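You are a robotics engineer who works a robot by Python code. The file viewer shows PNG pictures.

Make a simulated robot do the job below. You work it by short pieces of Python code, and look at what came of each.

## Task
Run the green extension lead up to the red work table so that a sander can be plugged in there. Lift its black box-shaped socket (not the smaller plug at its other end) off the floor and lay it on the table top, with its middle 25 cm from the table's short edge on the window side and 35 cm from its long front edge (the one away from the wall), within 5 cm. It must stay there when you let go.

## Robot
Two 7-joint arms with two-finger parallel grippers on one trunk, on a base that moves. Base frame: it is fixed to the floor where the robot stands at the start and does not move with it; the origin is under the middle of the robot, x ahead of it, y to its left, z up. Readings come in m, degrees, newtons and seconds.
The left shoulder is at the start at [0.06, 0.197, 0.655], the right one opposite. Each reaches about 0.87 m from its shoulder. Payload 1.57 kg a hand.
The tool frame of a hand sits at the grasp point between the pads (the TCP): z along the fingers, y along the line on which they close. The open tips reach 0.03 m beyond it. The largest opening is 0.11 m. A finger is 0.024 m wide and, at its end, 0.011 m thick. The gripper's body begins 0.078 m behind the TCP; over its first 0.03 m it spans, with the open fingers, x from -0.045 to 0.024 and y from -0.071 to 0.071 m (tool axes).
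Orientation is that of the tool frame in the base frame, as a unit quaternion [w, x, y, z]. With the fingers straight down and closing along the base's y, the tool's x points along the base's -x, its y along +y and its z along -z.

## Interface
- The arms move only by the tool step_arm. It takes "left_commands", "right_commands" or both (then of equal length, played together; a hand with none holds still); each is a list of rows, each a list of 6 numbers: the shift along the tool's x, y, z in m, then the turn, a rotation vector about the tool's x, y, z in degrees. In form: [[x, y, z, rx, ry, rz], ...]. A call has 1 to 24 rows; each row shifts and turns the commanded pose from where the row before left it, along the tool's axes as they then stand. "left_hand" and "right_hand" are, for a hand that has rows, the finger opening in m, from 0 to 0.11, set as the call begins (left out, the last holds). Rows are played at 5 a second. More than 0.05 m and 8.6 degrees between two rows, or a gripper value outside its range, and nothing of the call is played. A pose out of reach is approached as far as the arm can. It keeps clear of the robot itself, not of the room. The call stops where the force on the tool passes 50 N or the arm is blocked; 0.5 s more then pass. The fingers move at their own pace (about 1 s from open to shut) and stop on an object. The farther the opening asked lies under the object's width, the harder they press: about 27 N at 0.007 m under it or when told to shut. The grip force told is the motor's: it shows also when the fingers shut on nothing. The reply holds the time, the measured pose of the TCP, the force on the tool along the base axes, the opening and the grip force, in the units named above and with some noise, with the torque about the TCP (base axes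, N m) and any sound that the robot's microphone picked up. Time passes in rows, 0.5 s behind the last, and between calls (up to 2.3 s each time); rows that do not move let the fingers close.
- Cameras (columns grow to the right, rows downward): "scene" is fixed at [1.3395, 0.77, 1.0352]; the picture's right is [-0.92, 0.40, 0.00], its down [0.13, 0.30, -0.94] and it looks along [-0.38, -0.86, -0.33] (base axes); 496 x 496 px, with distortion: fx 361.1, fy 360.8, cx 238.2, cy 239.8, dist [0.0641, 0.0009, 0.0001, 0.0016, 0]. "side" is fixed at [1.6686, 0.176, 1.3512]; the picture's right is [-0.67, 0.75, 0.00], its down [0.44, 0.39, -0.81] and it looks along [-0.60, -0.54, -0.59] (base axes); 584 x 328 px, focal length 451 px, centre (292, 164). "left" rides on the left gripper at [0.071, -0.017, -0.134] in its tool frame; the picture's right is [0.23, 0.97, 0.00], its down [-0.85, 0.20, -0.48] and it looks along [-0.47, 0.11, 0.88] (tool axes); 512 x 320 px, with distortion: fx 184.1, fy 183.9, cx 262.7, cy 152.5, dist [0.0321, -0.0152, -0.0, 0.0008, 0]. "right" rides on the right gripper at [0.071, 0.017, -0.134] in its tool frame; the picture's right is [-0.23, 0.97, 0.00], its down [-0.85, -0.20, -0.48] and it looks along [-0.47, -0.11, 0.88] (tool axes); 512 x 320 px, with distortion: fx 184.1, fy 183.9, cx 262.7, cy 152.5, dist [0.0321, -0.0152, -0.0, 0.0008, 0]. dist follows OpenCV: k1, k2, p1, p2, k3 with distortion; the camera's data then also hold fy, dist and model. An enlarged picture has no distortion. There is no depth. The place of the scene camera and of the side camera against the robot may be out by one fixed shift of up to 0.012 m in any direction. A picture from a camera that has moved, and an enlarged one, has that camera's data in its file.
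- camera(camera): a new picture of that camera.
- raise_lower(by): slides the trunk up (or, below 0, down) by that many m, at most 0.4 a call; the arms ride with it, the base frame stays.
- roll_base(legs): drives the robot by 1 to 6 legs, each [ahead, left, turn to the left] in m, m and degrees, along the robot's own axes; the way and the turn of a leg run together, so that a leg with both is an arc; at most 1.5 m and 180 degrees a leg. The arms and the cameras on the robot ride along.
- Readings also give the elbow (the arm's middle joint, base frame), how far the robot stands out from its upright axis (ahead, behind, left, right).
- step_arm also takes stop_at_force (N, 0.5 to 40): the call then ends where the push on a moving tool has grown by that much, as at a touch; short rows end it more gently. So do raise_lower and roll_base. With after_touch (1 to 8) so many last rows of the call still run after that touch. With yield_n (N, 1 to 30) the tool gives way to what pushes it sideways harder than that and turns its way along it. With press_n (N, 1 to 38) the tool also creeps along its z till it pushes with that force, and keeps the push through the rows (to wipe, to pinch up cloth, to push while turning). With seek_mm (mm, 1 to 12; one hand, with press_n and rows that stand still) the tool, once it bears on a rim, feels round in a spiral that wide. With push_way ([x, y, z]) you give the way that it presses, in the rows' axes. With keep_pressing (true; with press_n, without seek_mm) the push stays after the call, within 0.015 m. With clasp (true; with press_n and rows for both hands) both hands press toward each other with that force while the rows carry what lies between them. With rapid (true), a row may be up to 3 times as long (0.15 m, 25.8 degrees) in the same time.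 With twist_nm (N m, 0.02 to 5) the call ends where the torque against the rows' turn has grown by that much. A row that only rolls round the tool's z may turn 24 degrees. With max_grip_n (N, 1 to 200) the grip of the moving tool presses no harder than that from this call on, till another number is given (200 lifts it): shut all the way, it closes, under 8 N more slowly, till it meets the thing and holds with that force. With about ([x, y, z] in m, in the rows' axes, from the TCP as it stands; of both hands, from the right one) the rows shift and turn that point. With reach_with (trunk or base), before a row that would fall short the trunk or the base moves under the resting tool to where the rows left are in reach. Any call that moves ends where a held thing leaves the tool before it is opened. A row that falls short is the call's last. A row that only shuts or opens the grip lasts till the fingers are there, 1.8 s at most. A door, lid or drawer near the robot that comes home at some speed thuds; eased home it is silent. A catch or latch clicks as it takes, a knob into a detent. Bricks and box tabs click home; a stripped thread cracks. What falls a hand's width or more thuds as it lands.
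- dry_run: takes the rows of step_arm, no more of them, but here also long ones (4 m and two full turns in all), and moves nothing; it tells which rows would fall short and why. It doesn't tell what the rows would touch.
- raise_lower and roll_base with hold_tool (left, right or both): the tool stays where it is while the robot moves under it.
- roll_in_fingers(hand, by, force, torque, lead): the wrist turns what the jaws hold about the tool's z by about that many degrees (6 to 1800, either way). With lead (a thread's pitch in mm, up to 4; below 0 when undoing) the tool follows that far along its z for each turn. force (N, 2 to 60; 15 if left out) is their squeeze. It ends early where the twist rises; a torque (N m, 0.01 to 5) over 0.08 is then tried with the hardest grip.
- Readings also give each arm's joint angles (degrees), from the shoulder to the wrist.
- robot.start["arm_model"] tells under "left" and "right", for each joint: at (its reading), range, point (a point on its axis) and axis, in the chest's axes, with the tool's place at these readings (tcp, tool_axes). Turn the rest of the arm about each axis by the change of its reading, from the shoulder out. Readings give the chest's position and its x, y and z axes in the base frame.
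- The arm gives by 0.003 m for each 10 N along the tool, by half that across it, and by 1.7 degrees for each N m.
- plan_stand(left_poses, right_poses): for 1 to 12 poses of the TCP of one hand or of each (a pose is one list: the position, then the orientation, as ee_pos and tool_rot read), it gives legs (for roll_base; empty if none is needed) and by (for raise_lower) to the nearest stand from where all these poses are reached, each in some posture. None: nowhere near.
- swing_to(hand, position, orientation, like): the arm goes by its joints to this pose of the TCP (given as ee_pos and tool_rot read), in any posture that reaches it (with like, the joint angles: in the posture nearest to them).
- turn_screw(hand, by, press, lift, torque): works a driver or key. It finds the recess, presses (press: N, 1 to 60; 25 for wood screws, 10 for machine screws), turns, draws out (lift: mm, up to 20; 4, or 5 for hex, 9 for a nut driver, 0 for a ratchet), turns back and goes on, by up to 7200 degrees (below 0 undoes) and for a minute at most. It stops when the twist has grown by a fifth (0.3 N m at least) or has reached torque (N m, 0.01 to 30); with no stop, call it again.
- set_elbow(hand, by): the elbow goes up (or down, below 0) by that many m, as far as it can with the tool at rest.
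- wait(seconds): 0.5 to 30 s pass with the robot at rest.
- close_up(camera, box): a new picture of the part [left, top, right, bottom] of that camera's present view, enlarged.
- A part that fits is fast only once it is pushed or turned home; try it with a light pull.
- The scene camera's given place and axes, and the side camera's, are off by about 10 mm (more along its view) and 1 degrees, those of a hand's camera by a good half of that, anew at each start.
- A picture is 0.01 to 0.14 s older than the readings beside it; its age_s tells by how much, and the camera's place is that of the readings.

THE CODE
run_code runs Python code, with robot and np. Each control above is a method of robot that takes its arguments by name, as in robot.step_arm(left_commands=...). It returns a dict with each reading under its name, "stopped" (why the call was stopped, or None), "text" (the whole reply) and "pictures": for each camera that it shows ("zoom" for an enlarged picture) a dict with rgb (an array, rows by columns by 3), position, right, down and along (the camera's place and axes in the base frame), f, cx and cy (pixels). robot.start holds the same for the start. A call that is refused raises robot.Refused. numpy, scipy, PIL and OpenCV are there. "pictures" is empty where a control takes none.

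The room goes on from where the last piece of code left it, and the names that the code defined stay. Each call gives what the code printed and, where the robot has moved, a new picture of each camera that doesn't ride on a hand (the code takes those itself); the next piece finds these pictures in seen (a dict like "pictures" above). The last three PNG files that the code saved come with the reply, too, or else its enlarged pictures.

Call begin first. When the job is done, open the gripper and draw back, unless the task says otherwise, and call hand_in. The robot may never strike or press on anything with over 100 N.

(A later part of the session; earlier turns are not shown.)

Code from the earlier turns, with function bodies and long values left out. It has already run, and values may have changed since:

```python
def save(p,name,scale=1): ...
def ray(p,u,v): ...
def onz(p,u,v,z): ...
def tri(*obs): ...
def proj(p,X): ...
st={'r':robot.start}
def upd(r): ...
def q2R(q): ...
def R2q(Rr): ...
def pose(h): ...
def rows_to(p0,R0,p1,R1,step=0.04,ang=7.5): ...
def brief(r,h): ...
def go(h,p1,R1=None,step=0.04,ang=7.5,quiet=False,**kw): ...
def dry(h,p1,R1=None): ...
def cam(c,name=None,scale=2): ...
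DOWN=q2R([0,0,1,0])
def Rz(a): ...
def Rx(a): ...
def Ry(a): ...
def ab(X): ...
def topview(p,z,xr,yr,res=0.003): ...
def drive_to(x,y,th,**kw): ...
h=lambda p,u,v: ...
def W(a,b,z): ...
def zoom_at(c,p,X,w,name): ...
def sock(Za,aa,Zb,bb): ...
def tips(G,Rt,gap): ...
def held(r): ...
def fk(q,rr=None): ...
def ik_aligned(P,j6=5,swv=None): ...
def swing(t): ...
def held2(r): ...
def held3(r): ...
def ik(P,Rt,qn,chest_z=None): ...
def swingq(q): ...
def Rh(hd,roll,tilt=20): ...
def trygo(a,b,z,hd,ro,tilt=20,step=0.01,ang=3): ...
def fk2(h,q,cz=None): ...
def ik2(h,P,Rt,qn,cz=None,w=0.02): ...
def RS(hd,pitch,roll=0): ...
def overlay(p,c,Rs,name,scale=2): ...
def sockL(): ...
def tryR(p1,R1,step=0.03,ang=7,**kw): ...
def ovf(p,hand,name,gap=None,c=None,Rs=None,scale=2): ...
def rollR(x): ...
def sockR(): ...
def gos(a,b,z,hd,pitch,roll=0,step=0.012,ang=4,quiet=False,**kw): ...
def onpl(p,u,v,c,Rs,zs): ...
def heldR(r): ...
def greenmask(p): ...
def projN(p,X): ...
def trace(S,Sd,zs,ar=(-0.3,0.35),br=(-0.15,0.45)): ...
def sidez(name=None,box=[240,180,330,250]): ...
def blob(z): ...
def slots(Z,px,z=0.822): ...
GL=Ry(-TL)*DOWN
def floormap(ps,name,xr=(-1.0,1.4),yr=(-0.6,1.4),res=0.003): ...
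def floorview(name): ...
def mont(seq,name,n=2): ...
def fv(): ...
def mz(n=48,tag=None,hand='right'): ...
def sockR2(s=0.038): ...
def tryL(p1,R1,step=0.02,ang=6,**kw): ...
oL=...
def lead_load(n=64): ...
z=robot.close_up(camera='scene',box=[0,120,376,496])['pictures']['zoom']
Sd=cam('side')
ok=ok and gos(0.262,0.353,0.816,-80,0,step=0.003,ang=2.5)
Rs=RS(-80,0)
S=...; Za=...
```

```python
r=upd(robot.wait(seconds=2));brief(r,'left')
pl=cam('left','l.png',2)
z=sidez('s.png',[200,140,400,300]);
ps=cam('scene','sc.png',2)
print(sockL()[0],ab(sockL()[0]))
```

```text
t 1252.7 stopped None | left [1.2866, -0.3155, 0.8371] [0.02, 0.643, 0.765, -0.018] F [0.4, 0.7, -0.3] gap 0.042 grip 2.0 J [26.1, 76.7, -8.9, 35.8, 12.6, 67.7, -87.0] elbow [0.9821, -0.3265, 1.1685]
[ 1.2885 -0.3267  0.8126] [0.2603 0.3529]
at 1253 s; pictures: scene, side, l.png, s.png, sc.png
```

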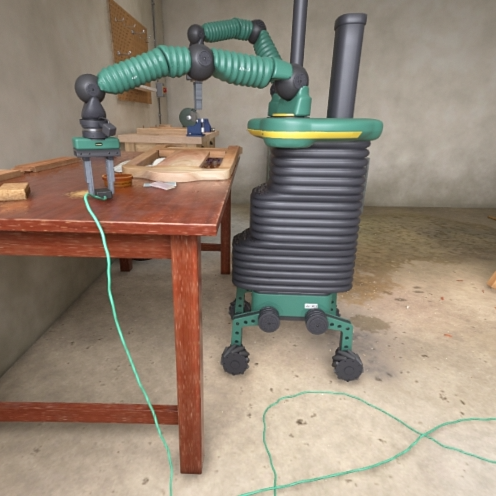

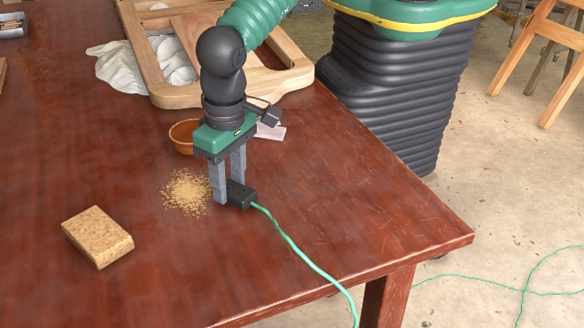

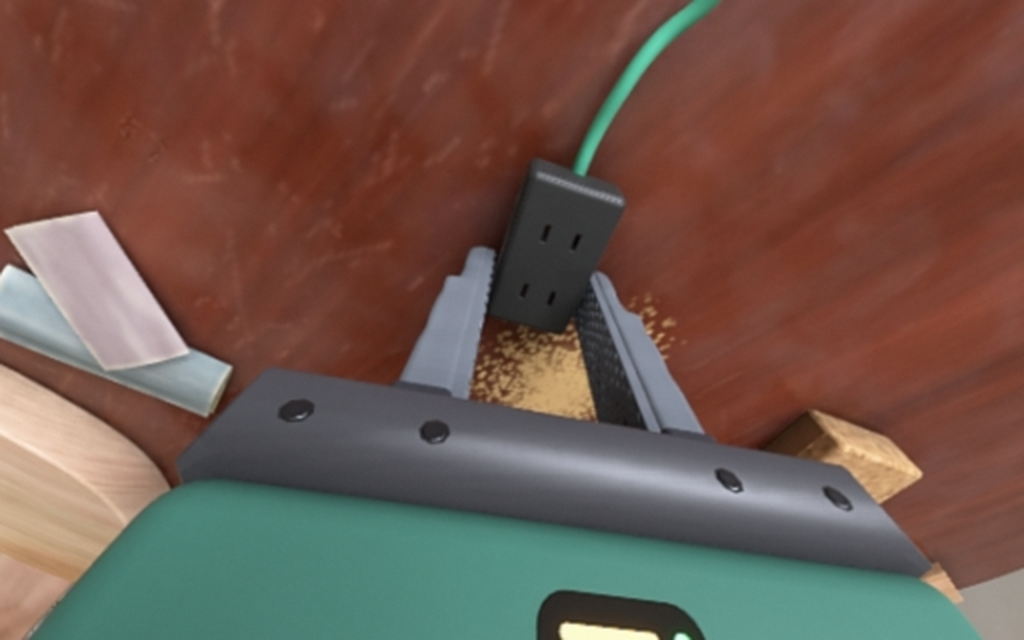

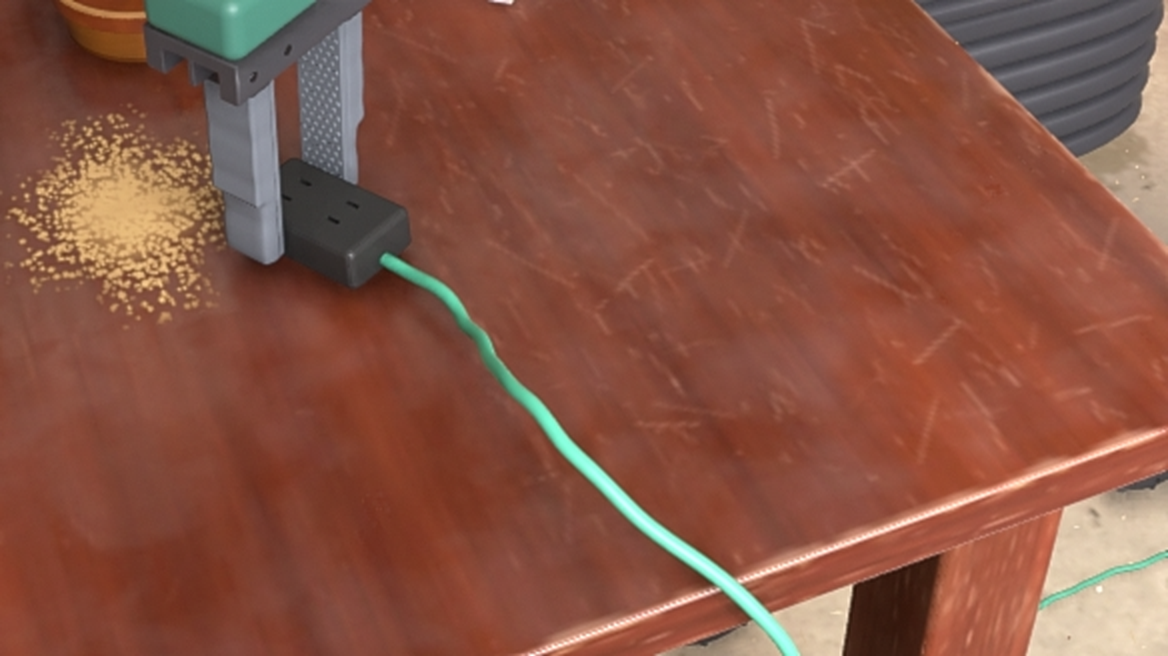

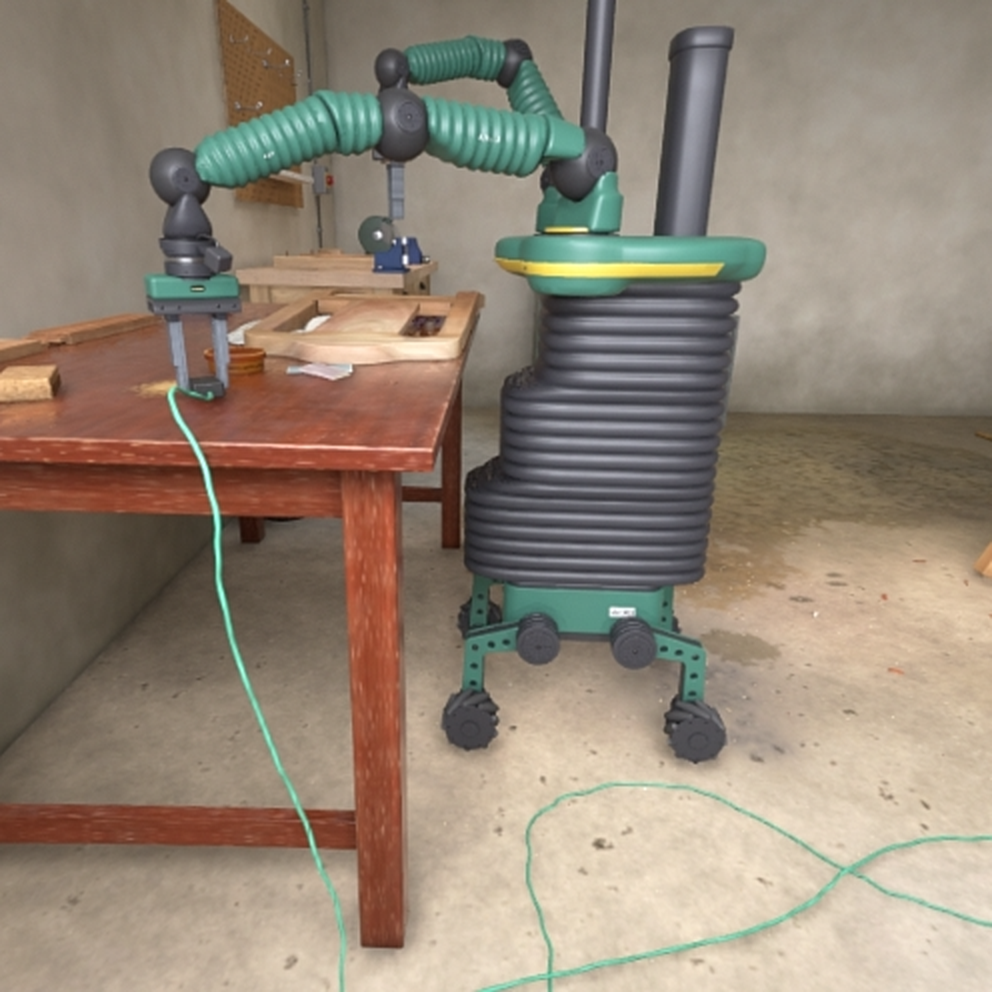

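```python
Zb=robot.close_up(camera='left',box=[216,65,376,165+10])['pictures']['zoom'];save(Zb,'zb.png',2)
print(Zb['rgb'].shape)
print(slots(Za,[(593,150),(674,175),(533,305),(608,327)]))
```

```text
(320, 512, 3)
spacing 0.0287 0.0133 hd -85.7 raw [0.2358 0.3467] corrected [0.241  0.3426]
(array([ 1.2873, -0.3049,  0.811 ]), np.float64(-85.71553976184963))
at 1253 s; pictures: zb.png
```

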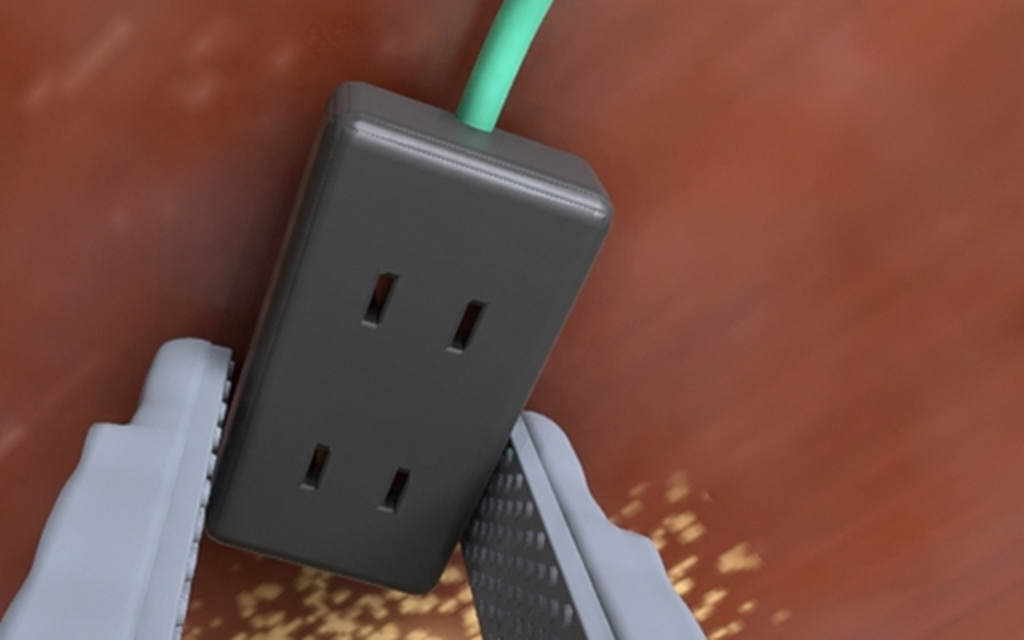

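```python
print(slots(Zb,[(381,297),(467,325),(317,466),(394,488)]))
lead_load(96)
Zc=robot.close_up(camera='left',box=[216,65,376,175])['pictures']['zoom'];save(Zc,'zb.png',2)
brief(st['r'],'left')
```

```text
spacing 0.0288 0.0129 hd -85.8 raw [0.2357 0.3467] corrected [0.2409 0.3426]
(array([ 1.2873, -0.3048,  0.811 ]), np.float64(-85.84532229449515))
L M tool [0.0092 0.003  0.0102] +- 0.002 F [0.01 0.11 0.43] other [-0.0001  0.0009  0.0003]
about centre, socket axes: M [-0.0095  0.0053 -0.0111] F [-0.11  0.03  0.43]
t 1301.7 stopped None | left [1.2866, -0.3155, 0.8371] [0.02, 0.643, 0.765, -0.018] F [0.4, 0.5, 1.1] gap 0.0418 grip 1.8 J [26.1, 76.7, -8.9, 35.8, 12.6, 67.7, -87.1] elbow [0.9821, -0.3265, 1.1685]
at 1302 s; pictures: scene, side, zb.png
```

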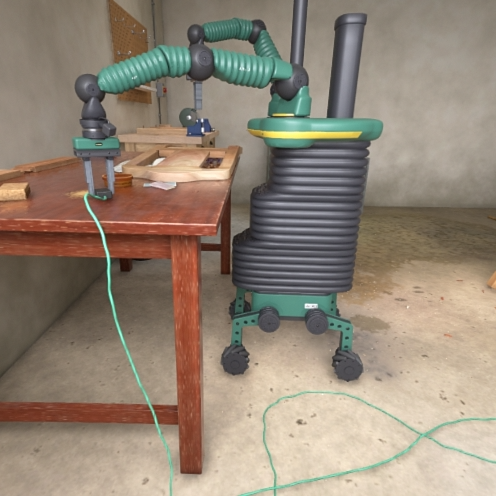

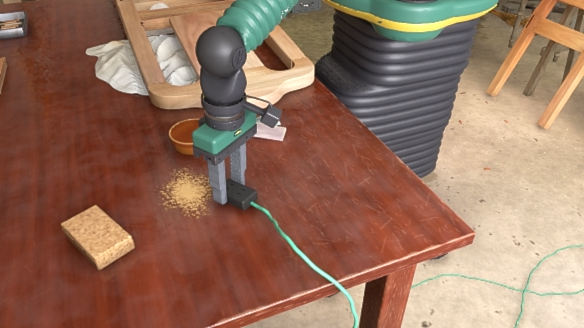

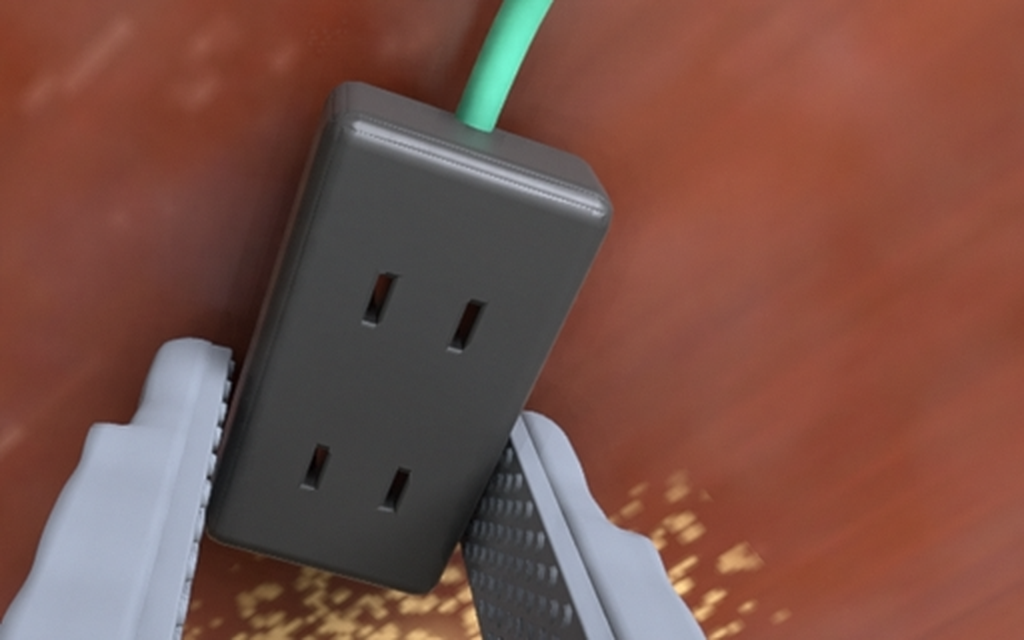

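```python
r=upd(robot.step_arm(left_commands=[[0,0,0,0,0,0]]*5,left_hand=0.0));brief(r,'left');print(held(r))
Zc=robot.close_up(camera='left',box=[216,65,376,175])['pictures']['zoom'];save(Zc,'zb.png',2)
```

```text
t 1303.0 stopped None | left [1.2864, -0.3158, 0.8372] [0.023, 0.644, 0.764, -0.016] F [0.6, 0.4, 0.2] gap 0.039 grip 27.2 J [25.9, 75.9, -8.8, 37.4, 12.6, 66.5, -87.3] elbow [0.9805, -0.3275, 1.1696]
True
at 1303 s; pictures: scene, side, zb.png
```

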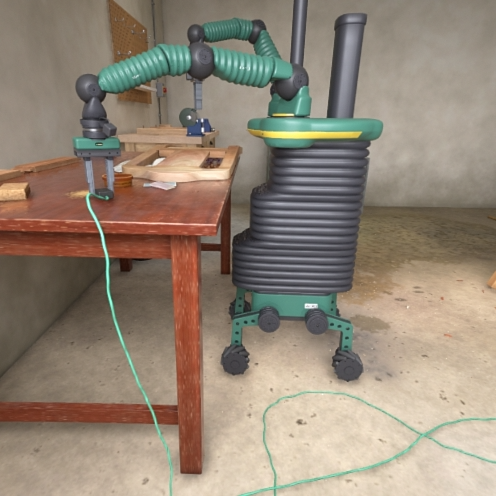

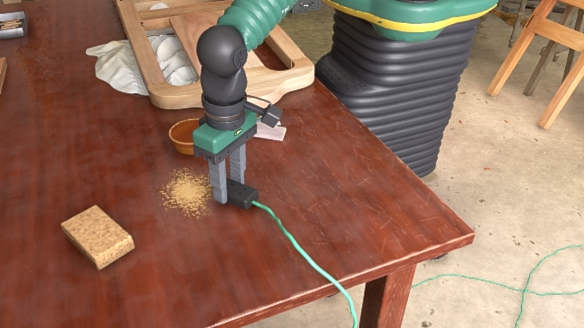

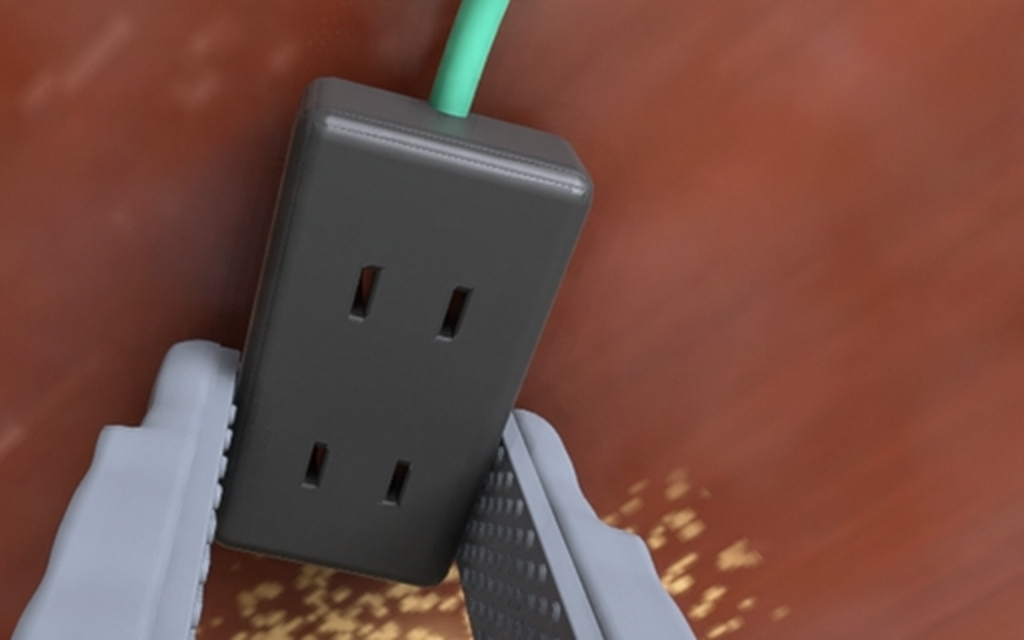

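```python
c2,hd=slots(Zc,[(365,292),(455,313),(316,465),(396,483)])
p,R_=pose('left');Rs=R_*GL.inv()
print('Rs euler',Rs.as_euler('ZYX',degrees=True))
o=Rs.inv().apply(p-c2);print('o',o)
oL=np.array([o[0],0,p[2]-0.811])
print(oL, ab(sockL()[0]), sockL()[0])
```

```text
spacing 0.029 0.0131 hd -81.4 raw [0.2383 0.3449] corrected [0.2436 0.3408]
Rs euler [-80.25    -0.1986   0.2968]
o [0.0096 0.0003 0.0262]
[0.0096 0.     0.0262] [0.2434 0.3411] [ 1.2849 -0.3064  0.811 ]
at 1303 s; pictures: none, as the robot has not moved
```

```python
print(gos(0.2434,0.3411,0.815,-80.2,0,step=0.004,quiet=True))
print(gos(0.255,0.352,0.815,-105,0,step=0.004,ang=2))
lead_load(64)
pl=cam('left','l.png',2)
z=sidez('s.png',[200,140,400,300]);
```

```text
True
t 1306.8 stopped None | left [1.2874, -0.3305, 0.8413] [0.016, 0.791, 0.611, -0.022] F [-0.7, 1.0, -0.8] gap 0.039 grip 26.1 J [25.9, 79.3, -5.5, 29.3, 8.8, 72.4, -108.3] elbow [0.9871, -0.3287, 1.154]
True
L M tool [ 0.0024  0.0204 -0.0398] +- 0.0025 F [-0.09  0.73 -0.44] other [0.0003 0.0014 0.0006]
about centre, socket axes: M [0.0027 0.0067 0.0369] F [-0.69 -0.27 -0.44]
at 1339 s; pictures: scene, side, l.png, s.png
```

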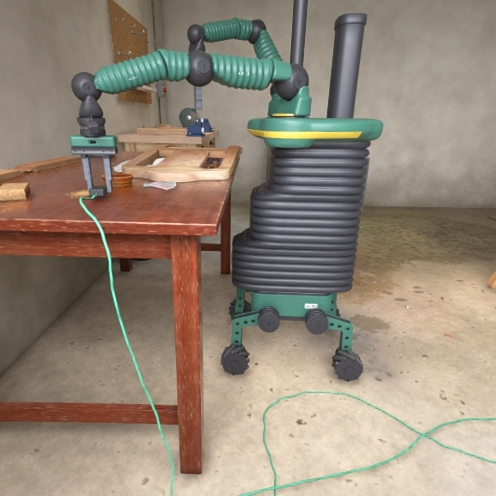

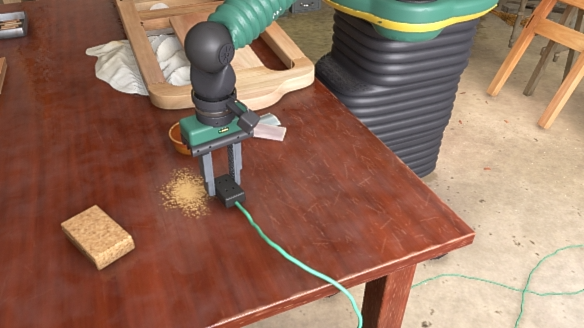

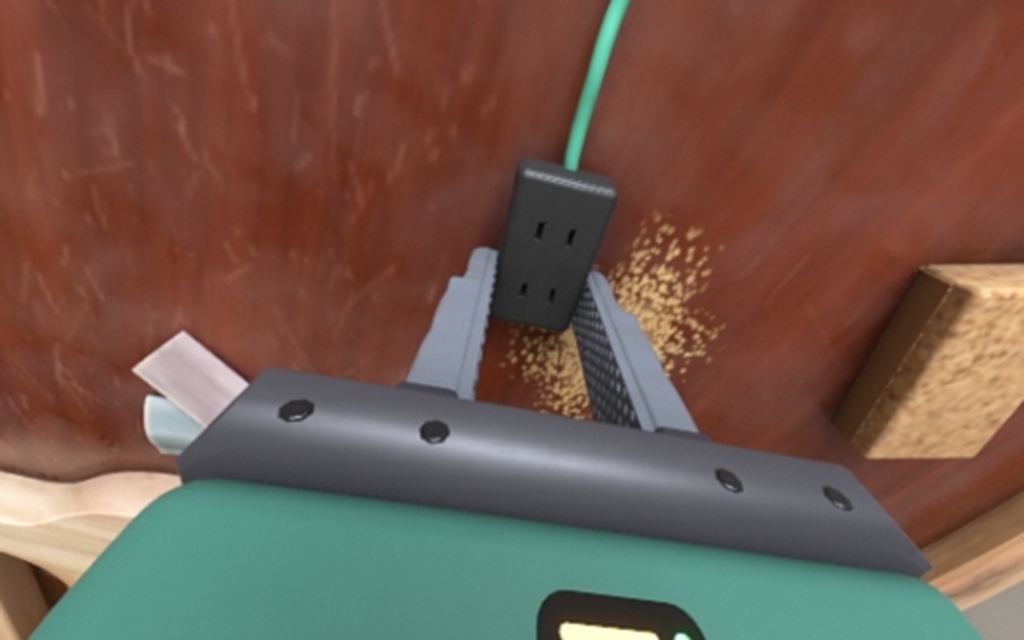

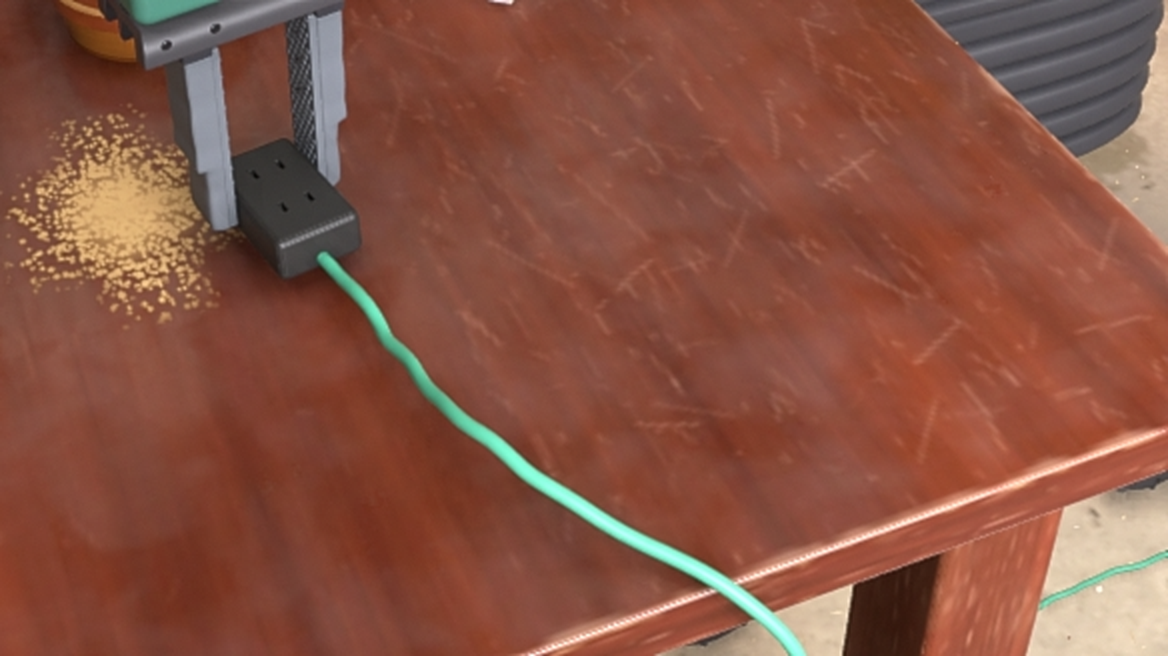

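```python
def fm(s=8):
    r=upd(robot.wait(seconds=s));return np.array(r['left_mean force'])
print([fm(6) for i in range(3)])
print(st['r']['text'])
```

```text
[array([-0.03,  0.7 , -0.46]), array([-0.12,  0.76, -0.33]), array([-0.03,  0.66, -0.46])]
t: 1357.4
left_ee_pos: [1.2876, -0.3306, 0.8415]
left_tool_rot: [0.016, 0.791, 0.611, -0.022]
left_force: [-0.4, 1.8, -0.6]
left_mean force: [-0.03, 0.66, -0.46]
left_moment: [0.01, 0.0, 0.04]
left_finger_gap: 0.039
left_grip_force: 27.4
left_joint angles: [25.9, 79.4, -5.5, 29.2, 8.8, 72.5, -108.2]
left_elbow: [0.983, -0.3297, 1.1534]
right_ee_pos: [0.8447, -0.8032, 1.0799]
right_tool_rot: [-0.001, 0.087, 0.996, -0.001]
right_force: [0.1, 0.9, 0.2]
right_mean force: [-0.19, 0.0, -0.01]
right_moment: [-0.02, -0.02, 0.01]
right_finger_gap: 0.0462
right_grip_force: 0.0
right_joint angles: [61.4, 38.9, 93.5, 110.7, -40.3, 76.2, 28.6]
right_elbow: [0.5451, -0.8744, 1.3709]
trunk travel left (down, up): [-0.624, 0.366]
robot x, y, heading: [0.5319, -0.4839, -26.3]
stands out: [0.672, 0.311, 0.567, 0.426]
chest position: [0.5345, -0.4828, 1.1277]
chest axes: [[0.8989, -0.4382, -0.0026], [0.4382, 0.8989, -0.0009], [0.0028, -0.0003, 1.0]]
at 1357 s; pictures: scene, side
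```

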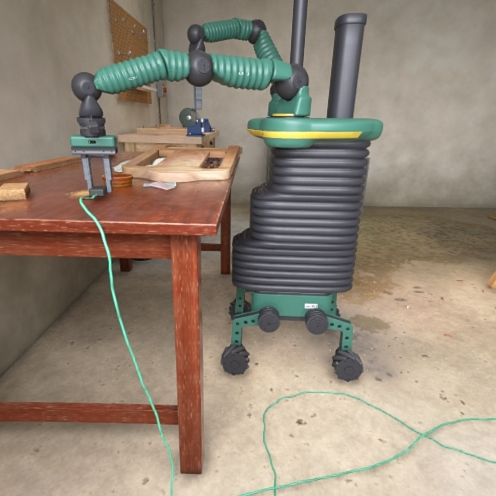

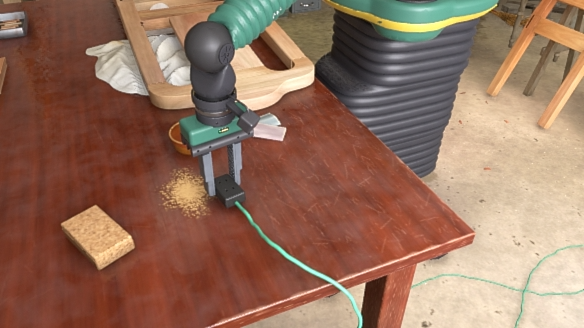

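```python
ok=gos(0.29,0.36,0.815,-92,0,step=0.004,ang=2,quiet=True);print(ok)
prof=[]
for a in np.arange(0.29,0.2499,-0.005):
    b=0.36-(0.29-a)*0.3
    ok=gos(a,b,0.815,-92,0,step=0.002,ang=2,quiet=True)
    F=fm(15);Fs=RS(-92,0).inv().apply(F);prof.append((a,Fs));print(round(a,3),round(b,3),ok,np.round(Fs,2),st['r']['left_finger_gap'])
    if not ok: break
pl=cam('left','l.png',2)
z=sidez('s.png',[200,140,400,300]);
```

```text
True
0.29 0.36 True [-0.78  0.08 -0.53] 0.039
0.285 0.358 True [-0.46  0.08 -0.44] 0.039
0.28 0.357 True [-0.25  0.   -0.43] 0.039
0.275 0.356 True [-0.21  0.06 -0.38] 0.039
0.27 0.354 True [-0.09  0.02 -0.4 ] 0.039
0.265 0.352 True [-0.11  0.09 -0.39] 0.039
0.26 0.351 True [-0.13  0.08 -0.42] 0.039
0.255 0.35 True [-0.14  0.01 -0.29] 0.039
0.25 0.348 True [-0.18 -0.01 -0.39] 0.039
at 1503 s; pictures: scene, side, l.png, s.png
```

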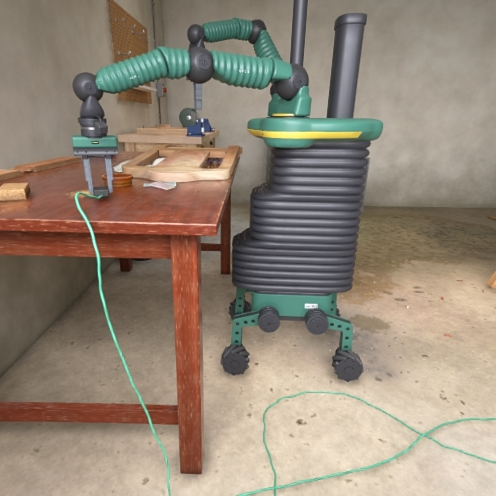

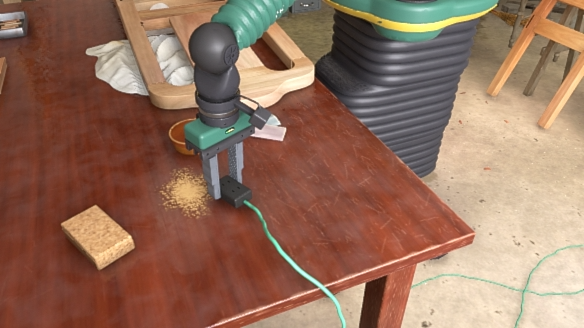

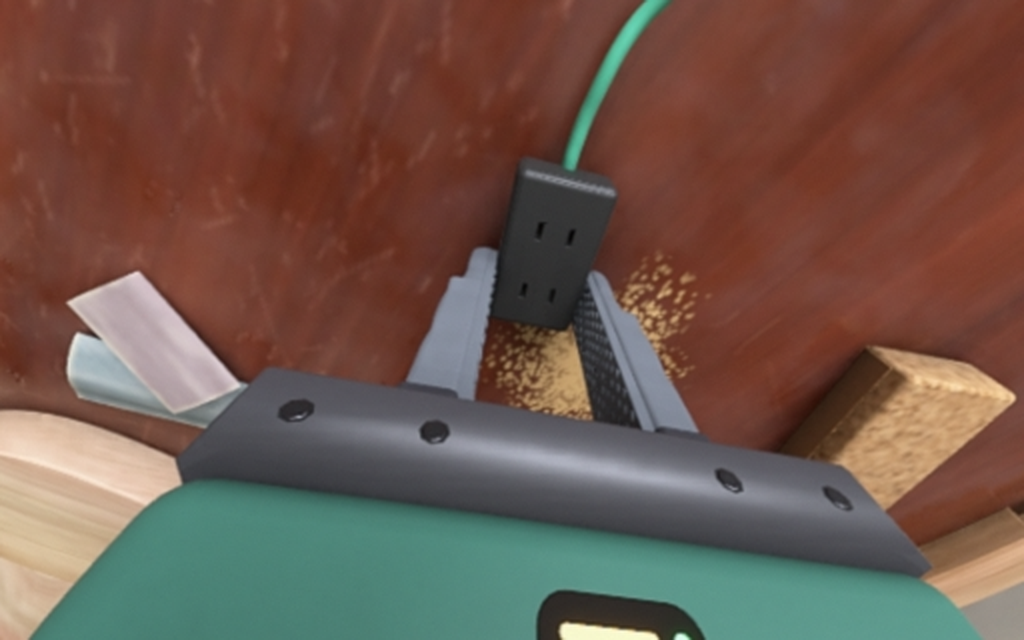

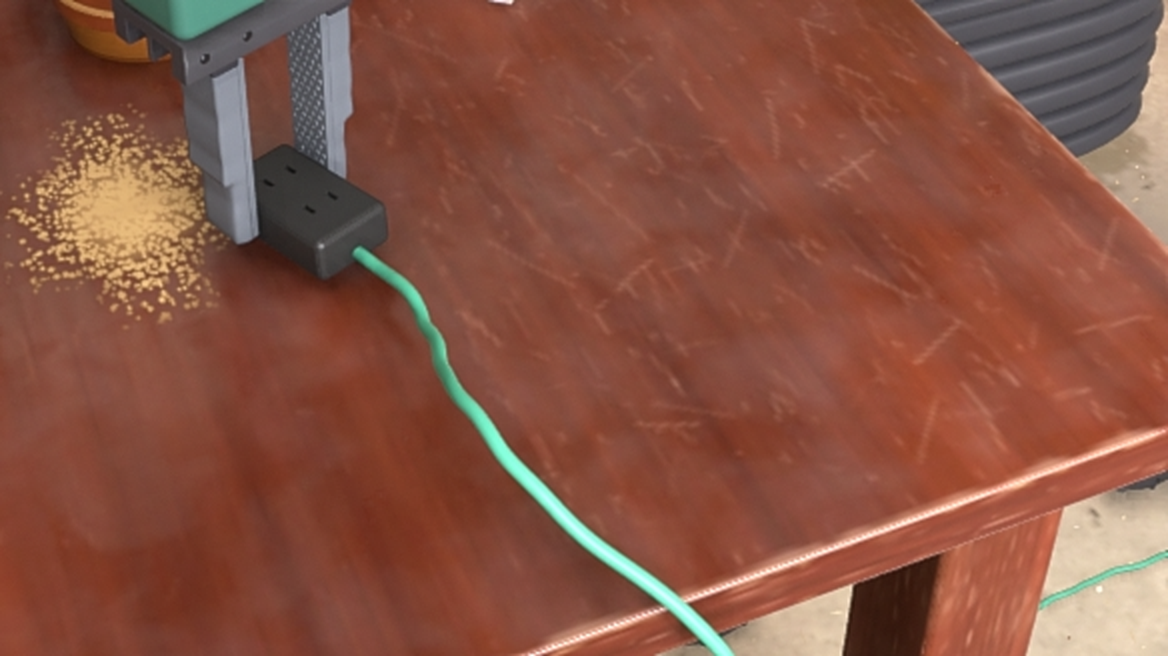

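```python
lead_load(80)
```

```text
L M tool [-0.0109  0.0119  0.0087] +- 0.0022 F [ 0.08  0.15 -0.39] other [ 0.0032  0.0011 -0.0005]
about centre, socket axes: M [ 0.0095  0.0118 -0.0074] F [-0.15  0.07 -0.39]
at 1544 s; pictures: scene, side
```

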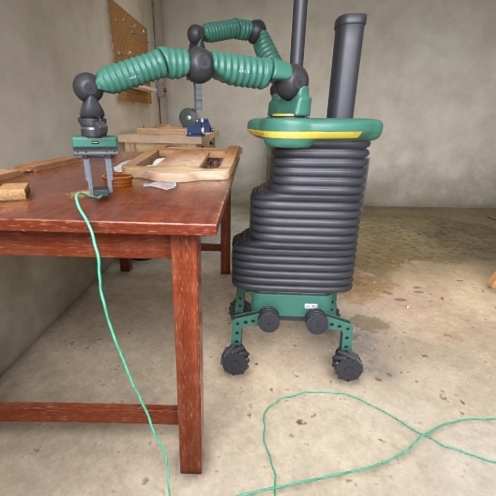

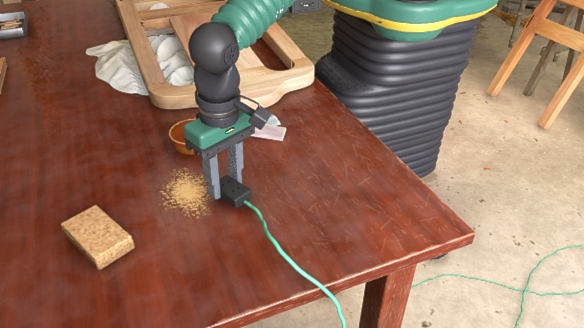

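```python
print(gos(0.295,0.358,0.815,-95,0,step=0.004,ang=2,quiet=True))
print(gos(0.272,0.352,0.815,-103,0,step=0.002,ang=1,quiet=True))
lead_load(96)
pl=cam('left','l.png',2)
z=sidez('s.png',[200,140,400,300]);
z=robot.close_up(camera='scene',box=[40,150,160,270])['pictures']['zoom'];save(z,'sc.png',2)
```

```text
True
True
L M tool [ 0.0043  0.0122 -0.001 ] +- 0.002 F [-0.04  0.11 -0.54] other [ 0.0018 -0.0024  0.0001]
about centre, socket axes: M [-0.0026  0.0147  0.0001] F [-0.1  -0.07 -0.54]
at 1598 s; pictures: scene, side, l.png, s.png, sc.png
```

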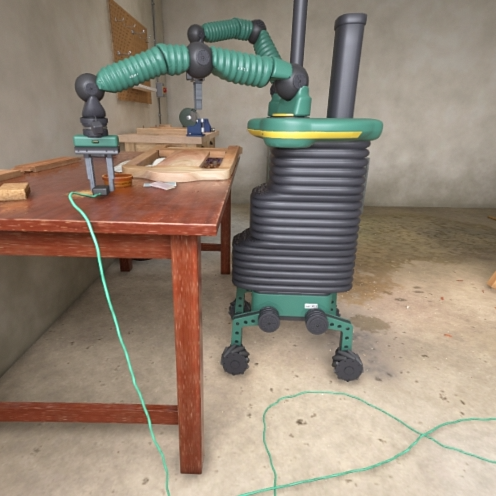

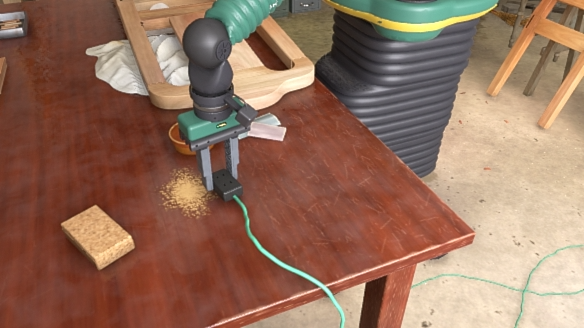

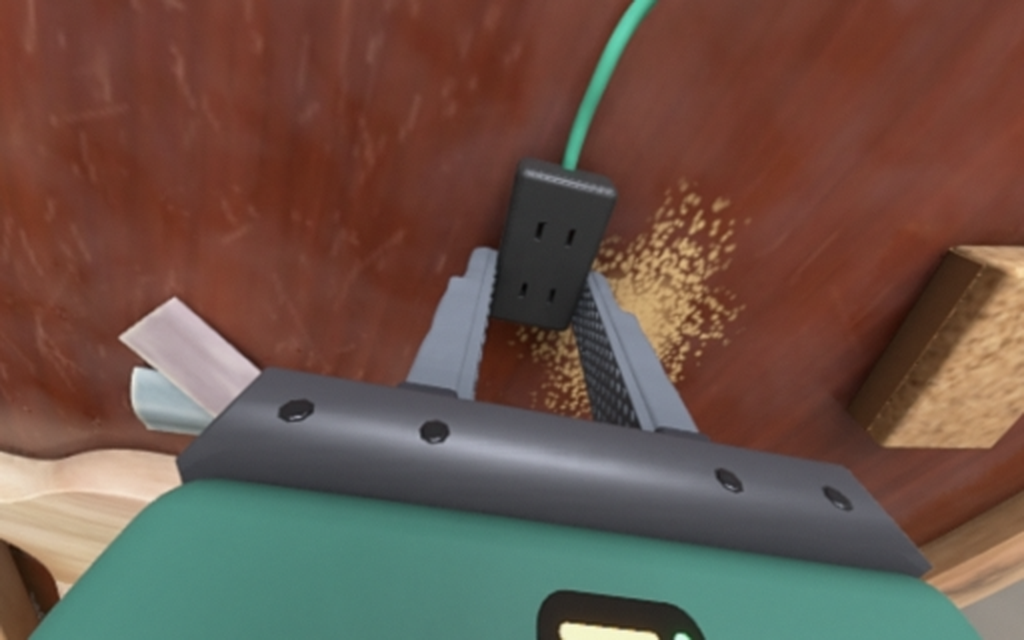

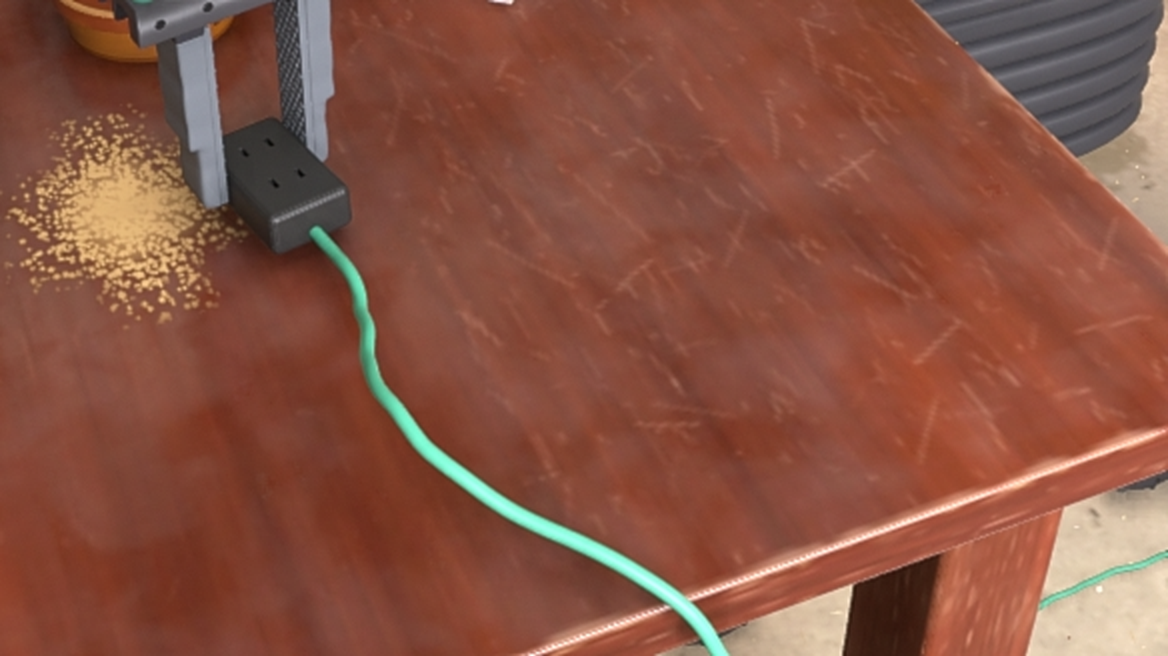

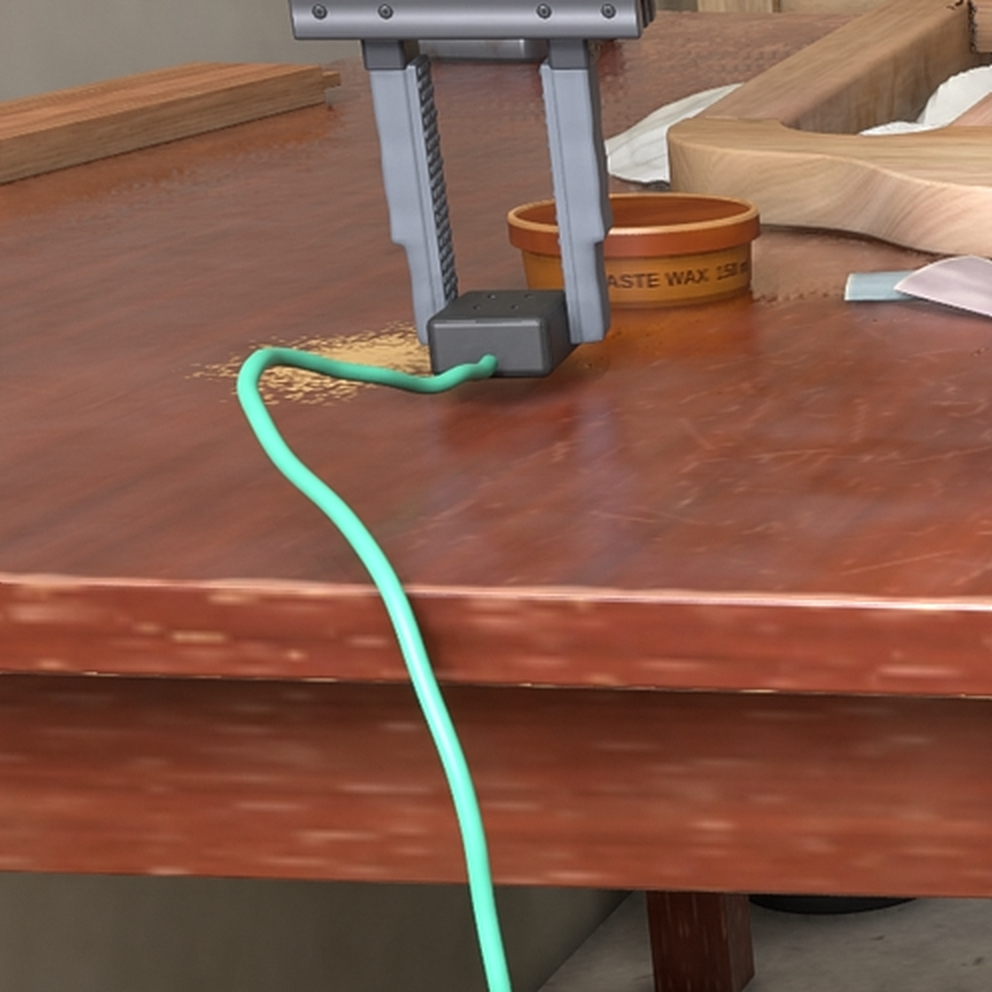

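```python
print(gos(0.269,0.351,0.8112,-102.5,0,step=0.001,ang=1,quiet=False))
print(fm(6))
r=upd(robot.step_arm(left_commands=[[0,0,0,0,0,0]]*6,left_hand=0.046));brief(r,'left')
r=upd(robot.wait(seconds=4));brief(r,'left')
Zc=robot.close_up(camera='left',box=[216,45,376,175])['pictures']['zoom'];save(Zc,'zb.png',2)
z=sidez('s.png',[200,140,400,300]);
z=robot.close_up(camera='scene',box=[40,150,160,270])['pictures']['zoom'];save(z,'sc.png',2)
```

```text
t 1599.6 stopped None | left [1.2802, -0.3437, 0.8385] [0.015, 0.781, 0.624, -0.019] F [0.2, 0.5, -0.6] gap 0.039 grip 26.8 J [24.6, 75.2, -4.6, 38.2, 7.9, 67.3, -105.8] elbow [0.9842, -0.3359, 1.176]
True
[ 0.09  0.13 -0.53]
t 1607.4 stopped None | left [1.2797, -0.3437, 0.8387] [0.016, 0.782, 0.623, -0.02] F [0.6, -1.0, 0.0] gap 0.0461 grip 0.0 J [24.6, 75.6, -4.6, 37.5, 7.9, 67.7, -105.7] elbow [0.9826, -0.3365, 1.1703]
t 1611.5 stopped None | left [1.2797, -0.3437, 0.8387] [0.016, 0.782, 0.623, -0.02] F [0.1, 0.2, -0.1] gap 0.0461 grip 0.0 J [24.6, 75.6, -4.6, 37.5, 7.9, 67.7, -105.7] elbow [0.9826, -0.3365, 1.1703]
at 1611 s; pictures: scene, side, zb.png, s.png, sc.png
```

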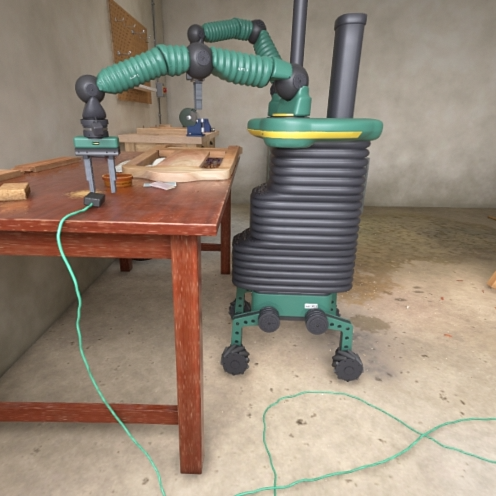

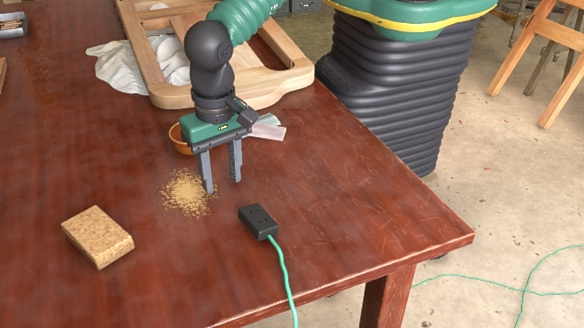

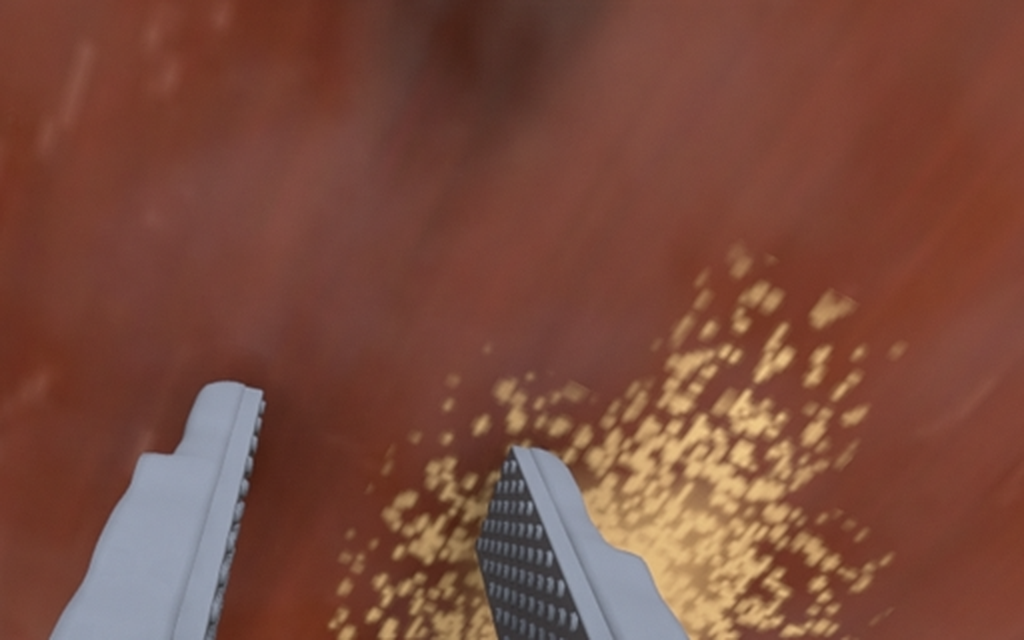

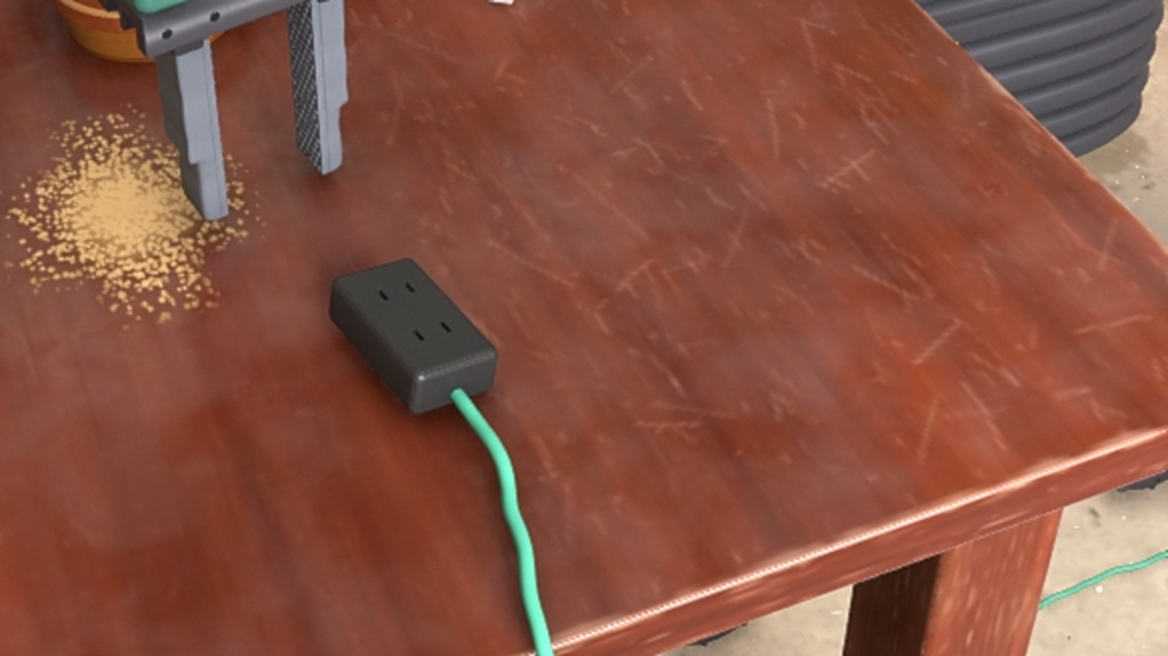

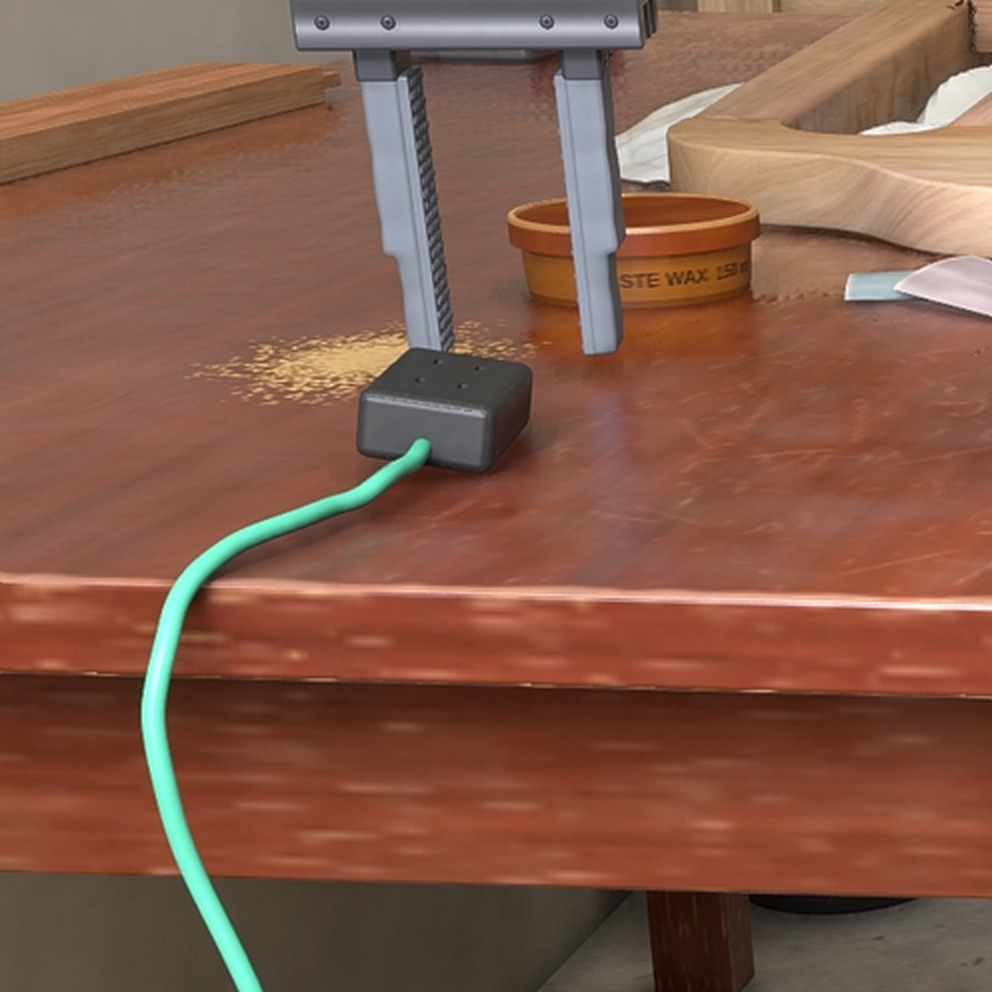

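```python
b0=blob(sidez());upd(robot.wait(seconds=20));b1=blob(sidez());print(b0,b1)
p,R_=pose('left')
r=go('left',p+[0,0,0.07],R_,left_hand=0.075)
pl=cam('left','l.png',2)
```

```text
[0.1919 0.314 ] [0.192 0.314]
t 1632.4 stopped None | left [1.2829, -0.344, 0.9071] [0.015, 0.781, 0.624, -0.019] F [1.0, 0.1, 0.6] gap 0.075 grip 0.0 J [24.6, 68.6, -4.4, 38.3, 7.2, 73.8, -105.2] elbow [0.9749, -0.3347, 1.2095]
at 1632 s; pictures: scene, side, l.png
```

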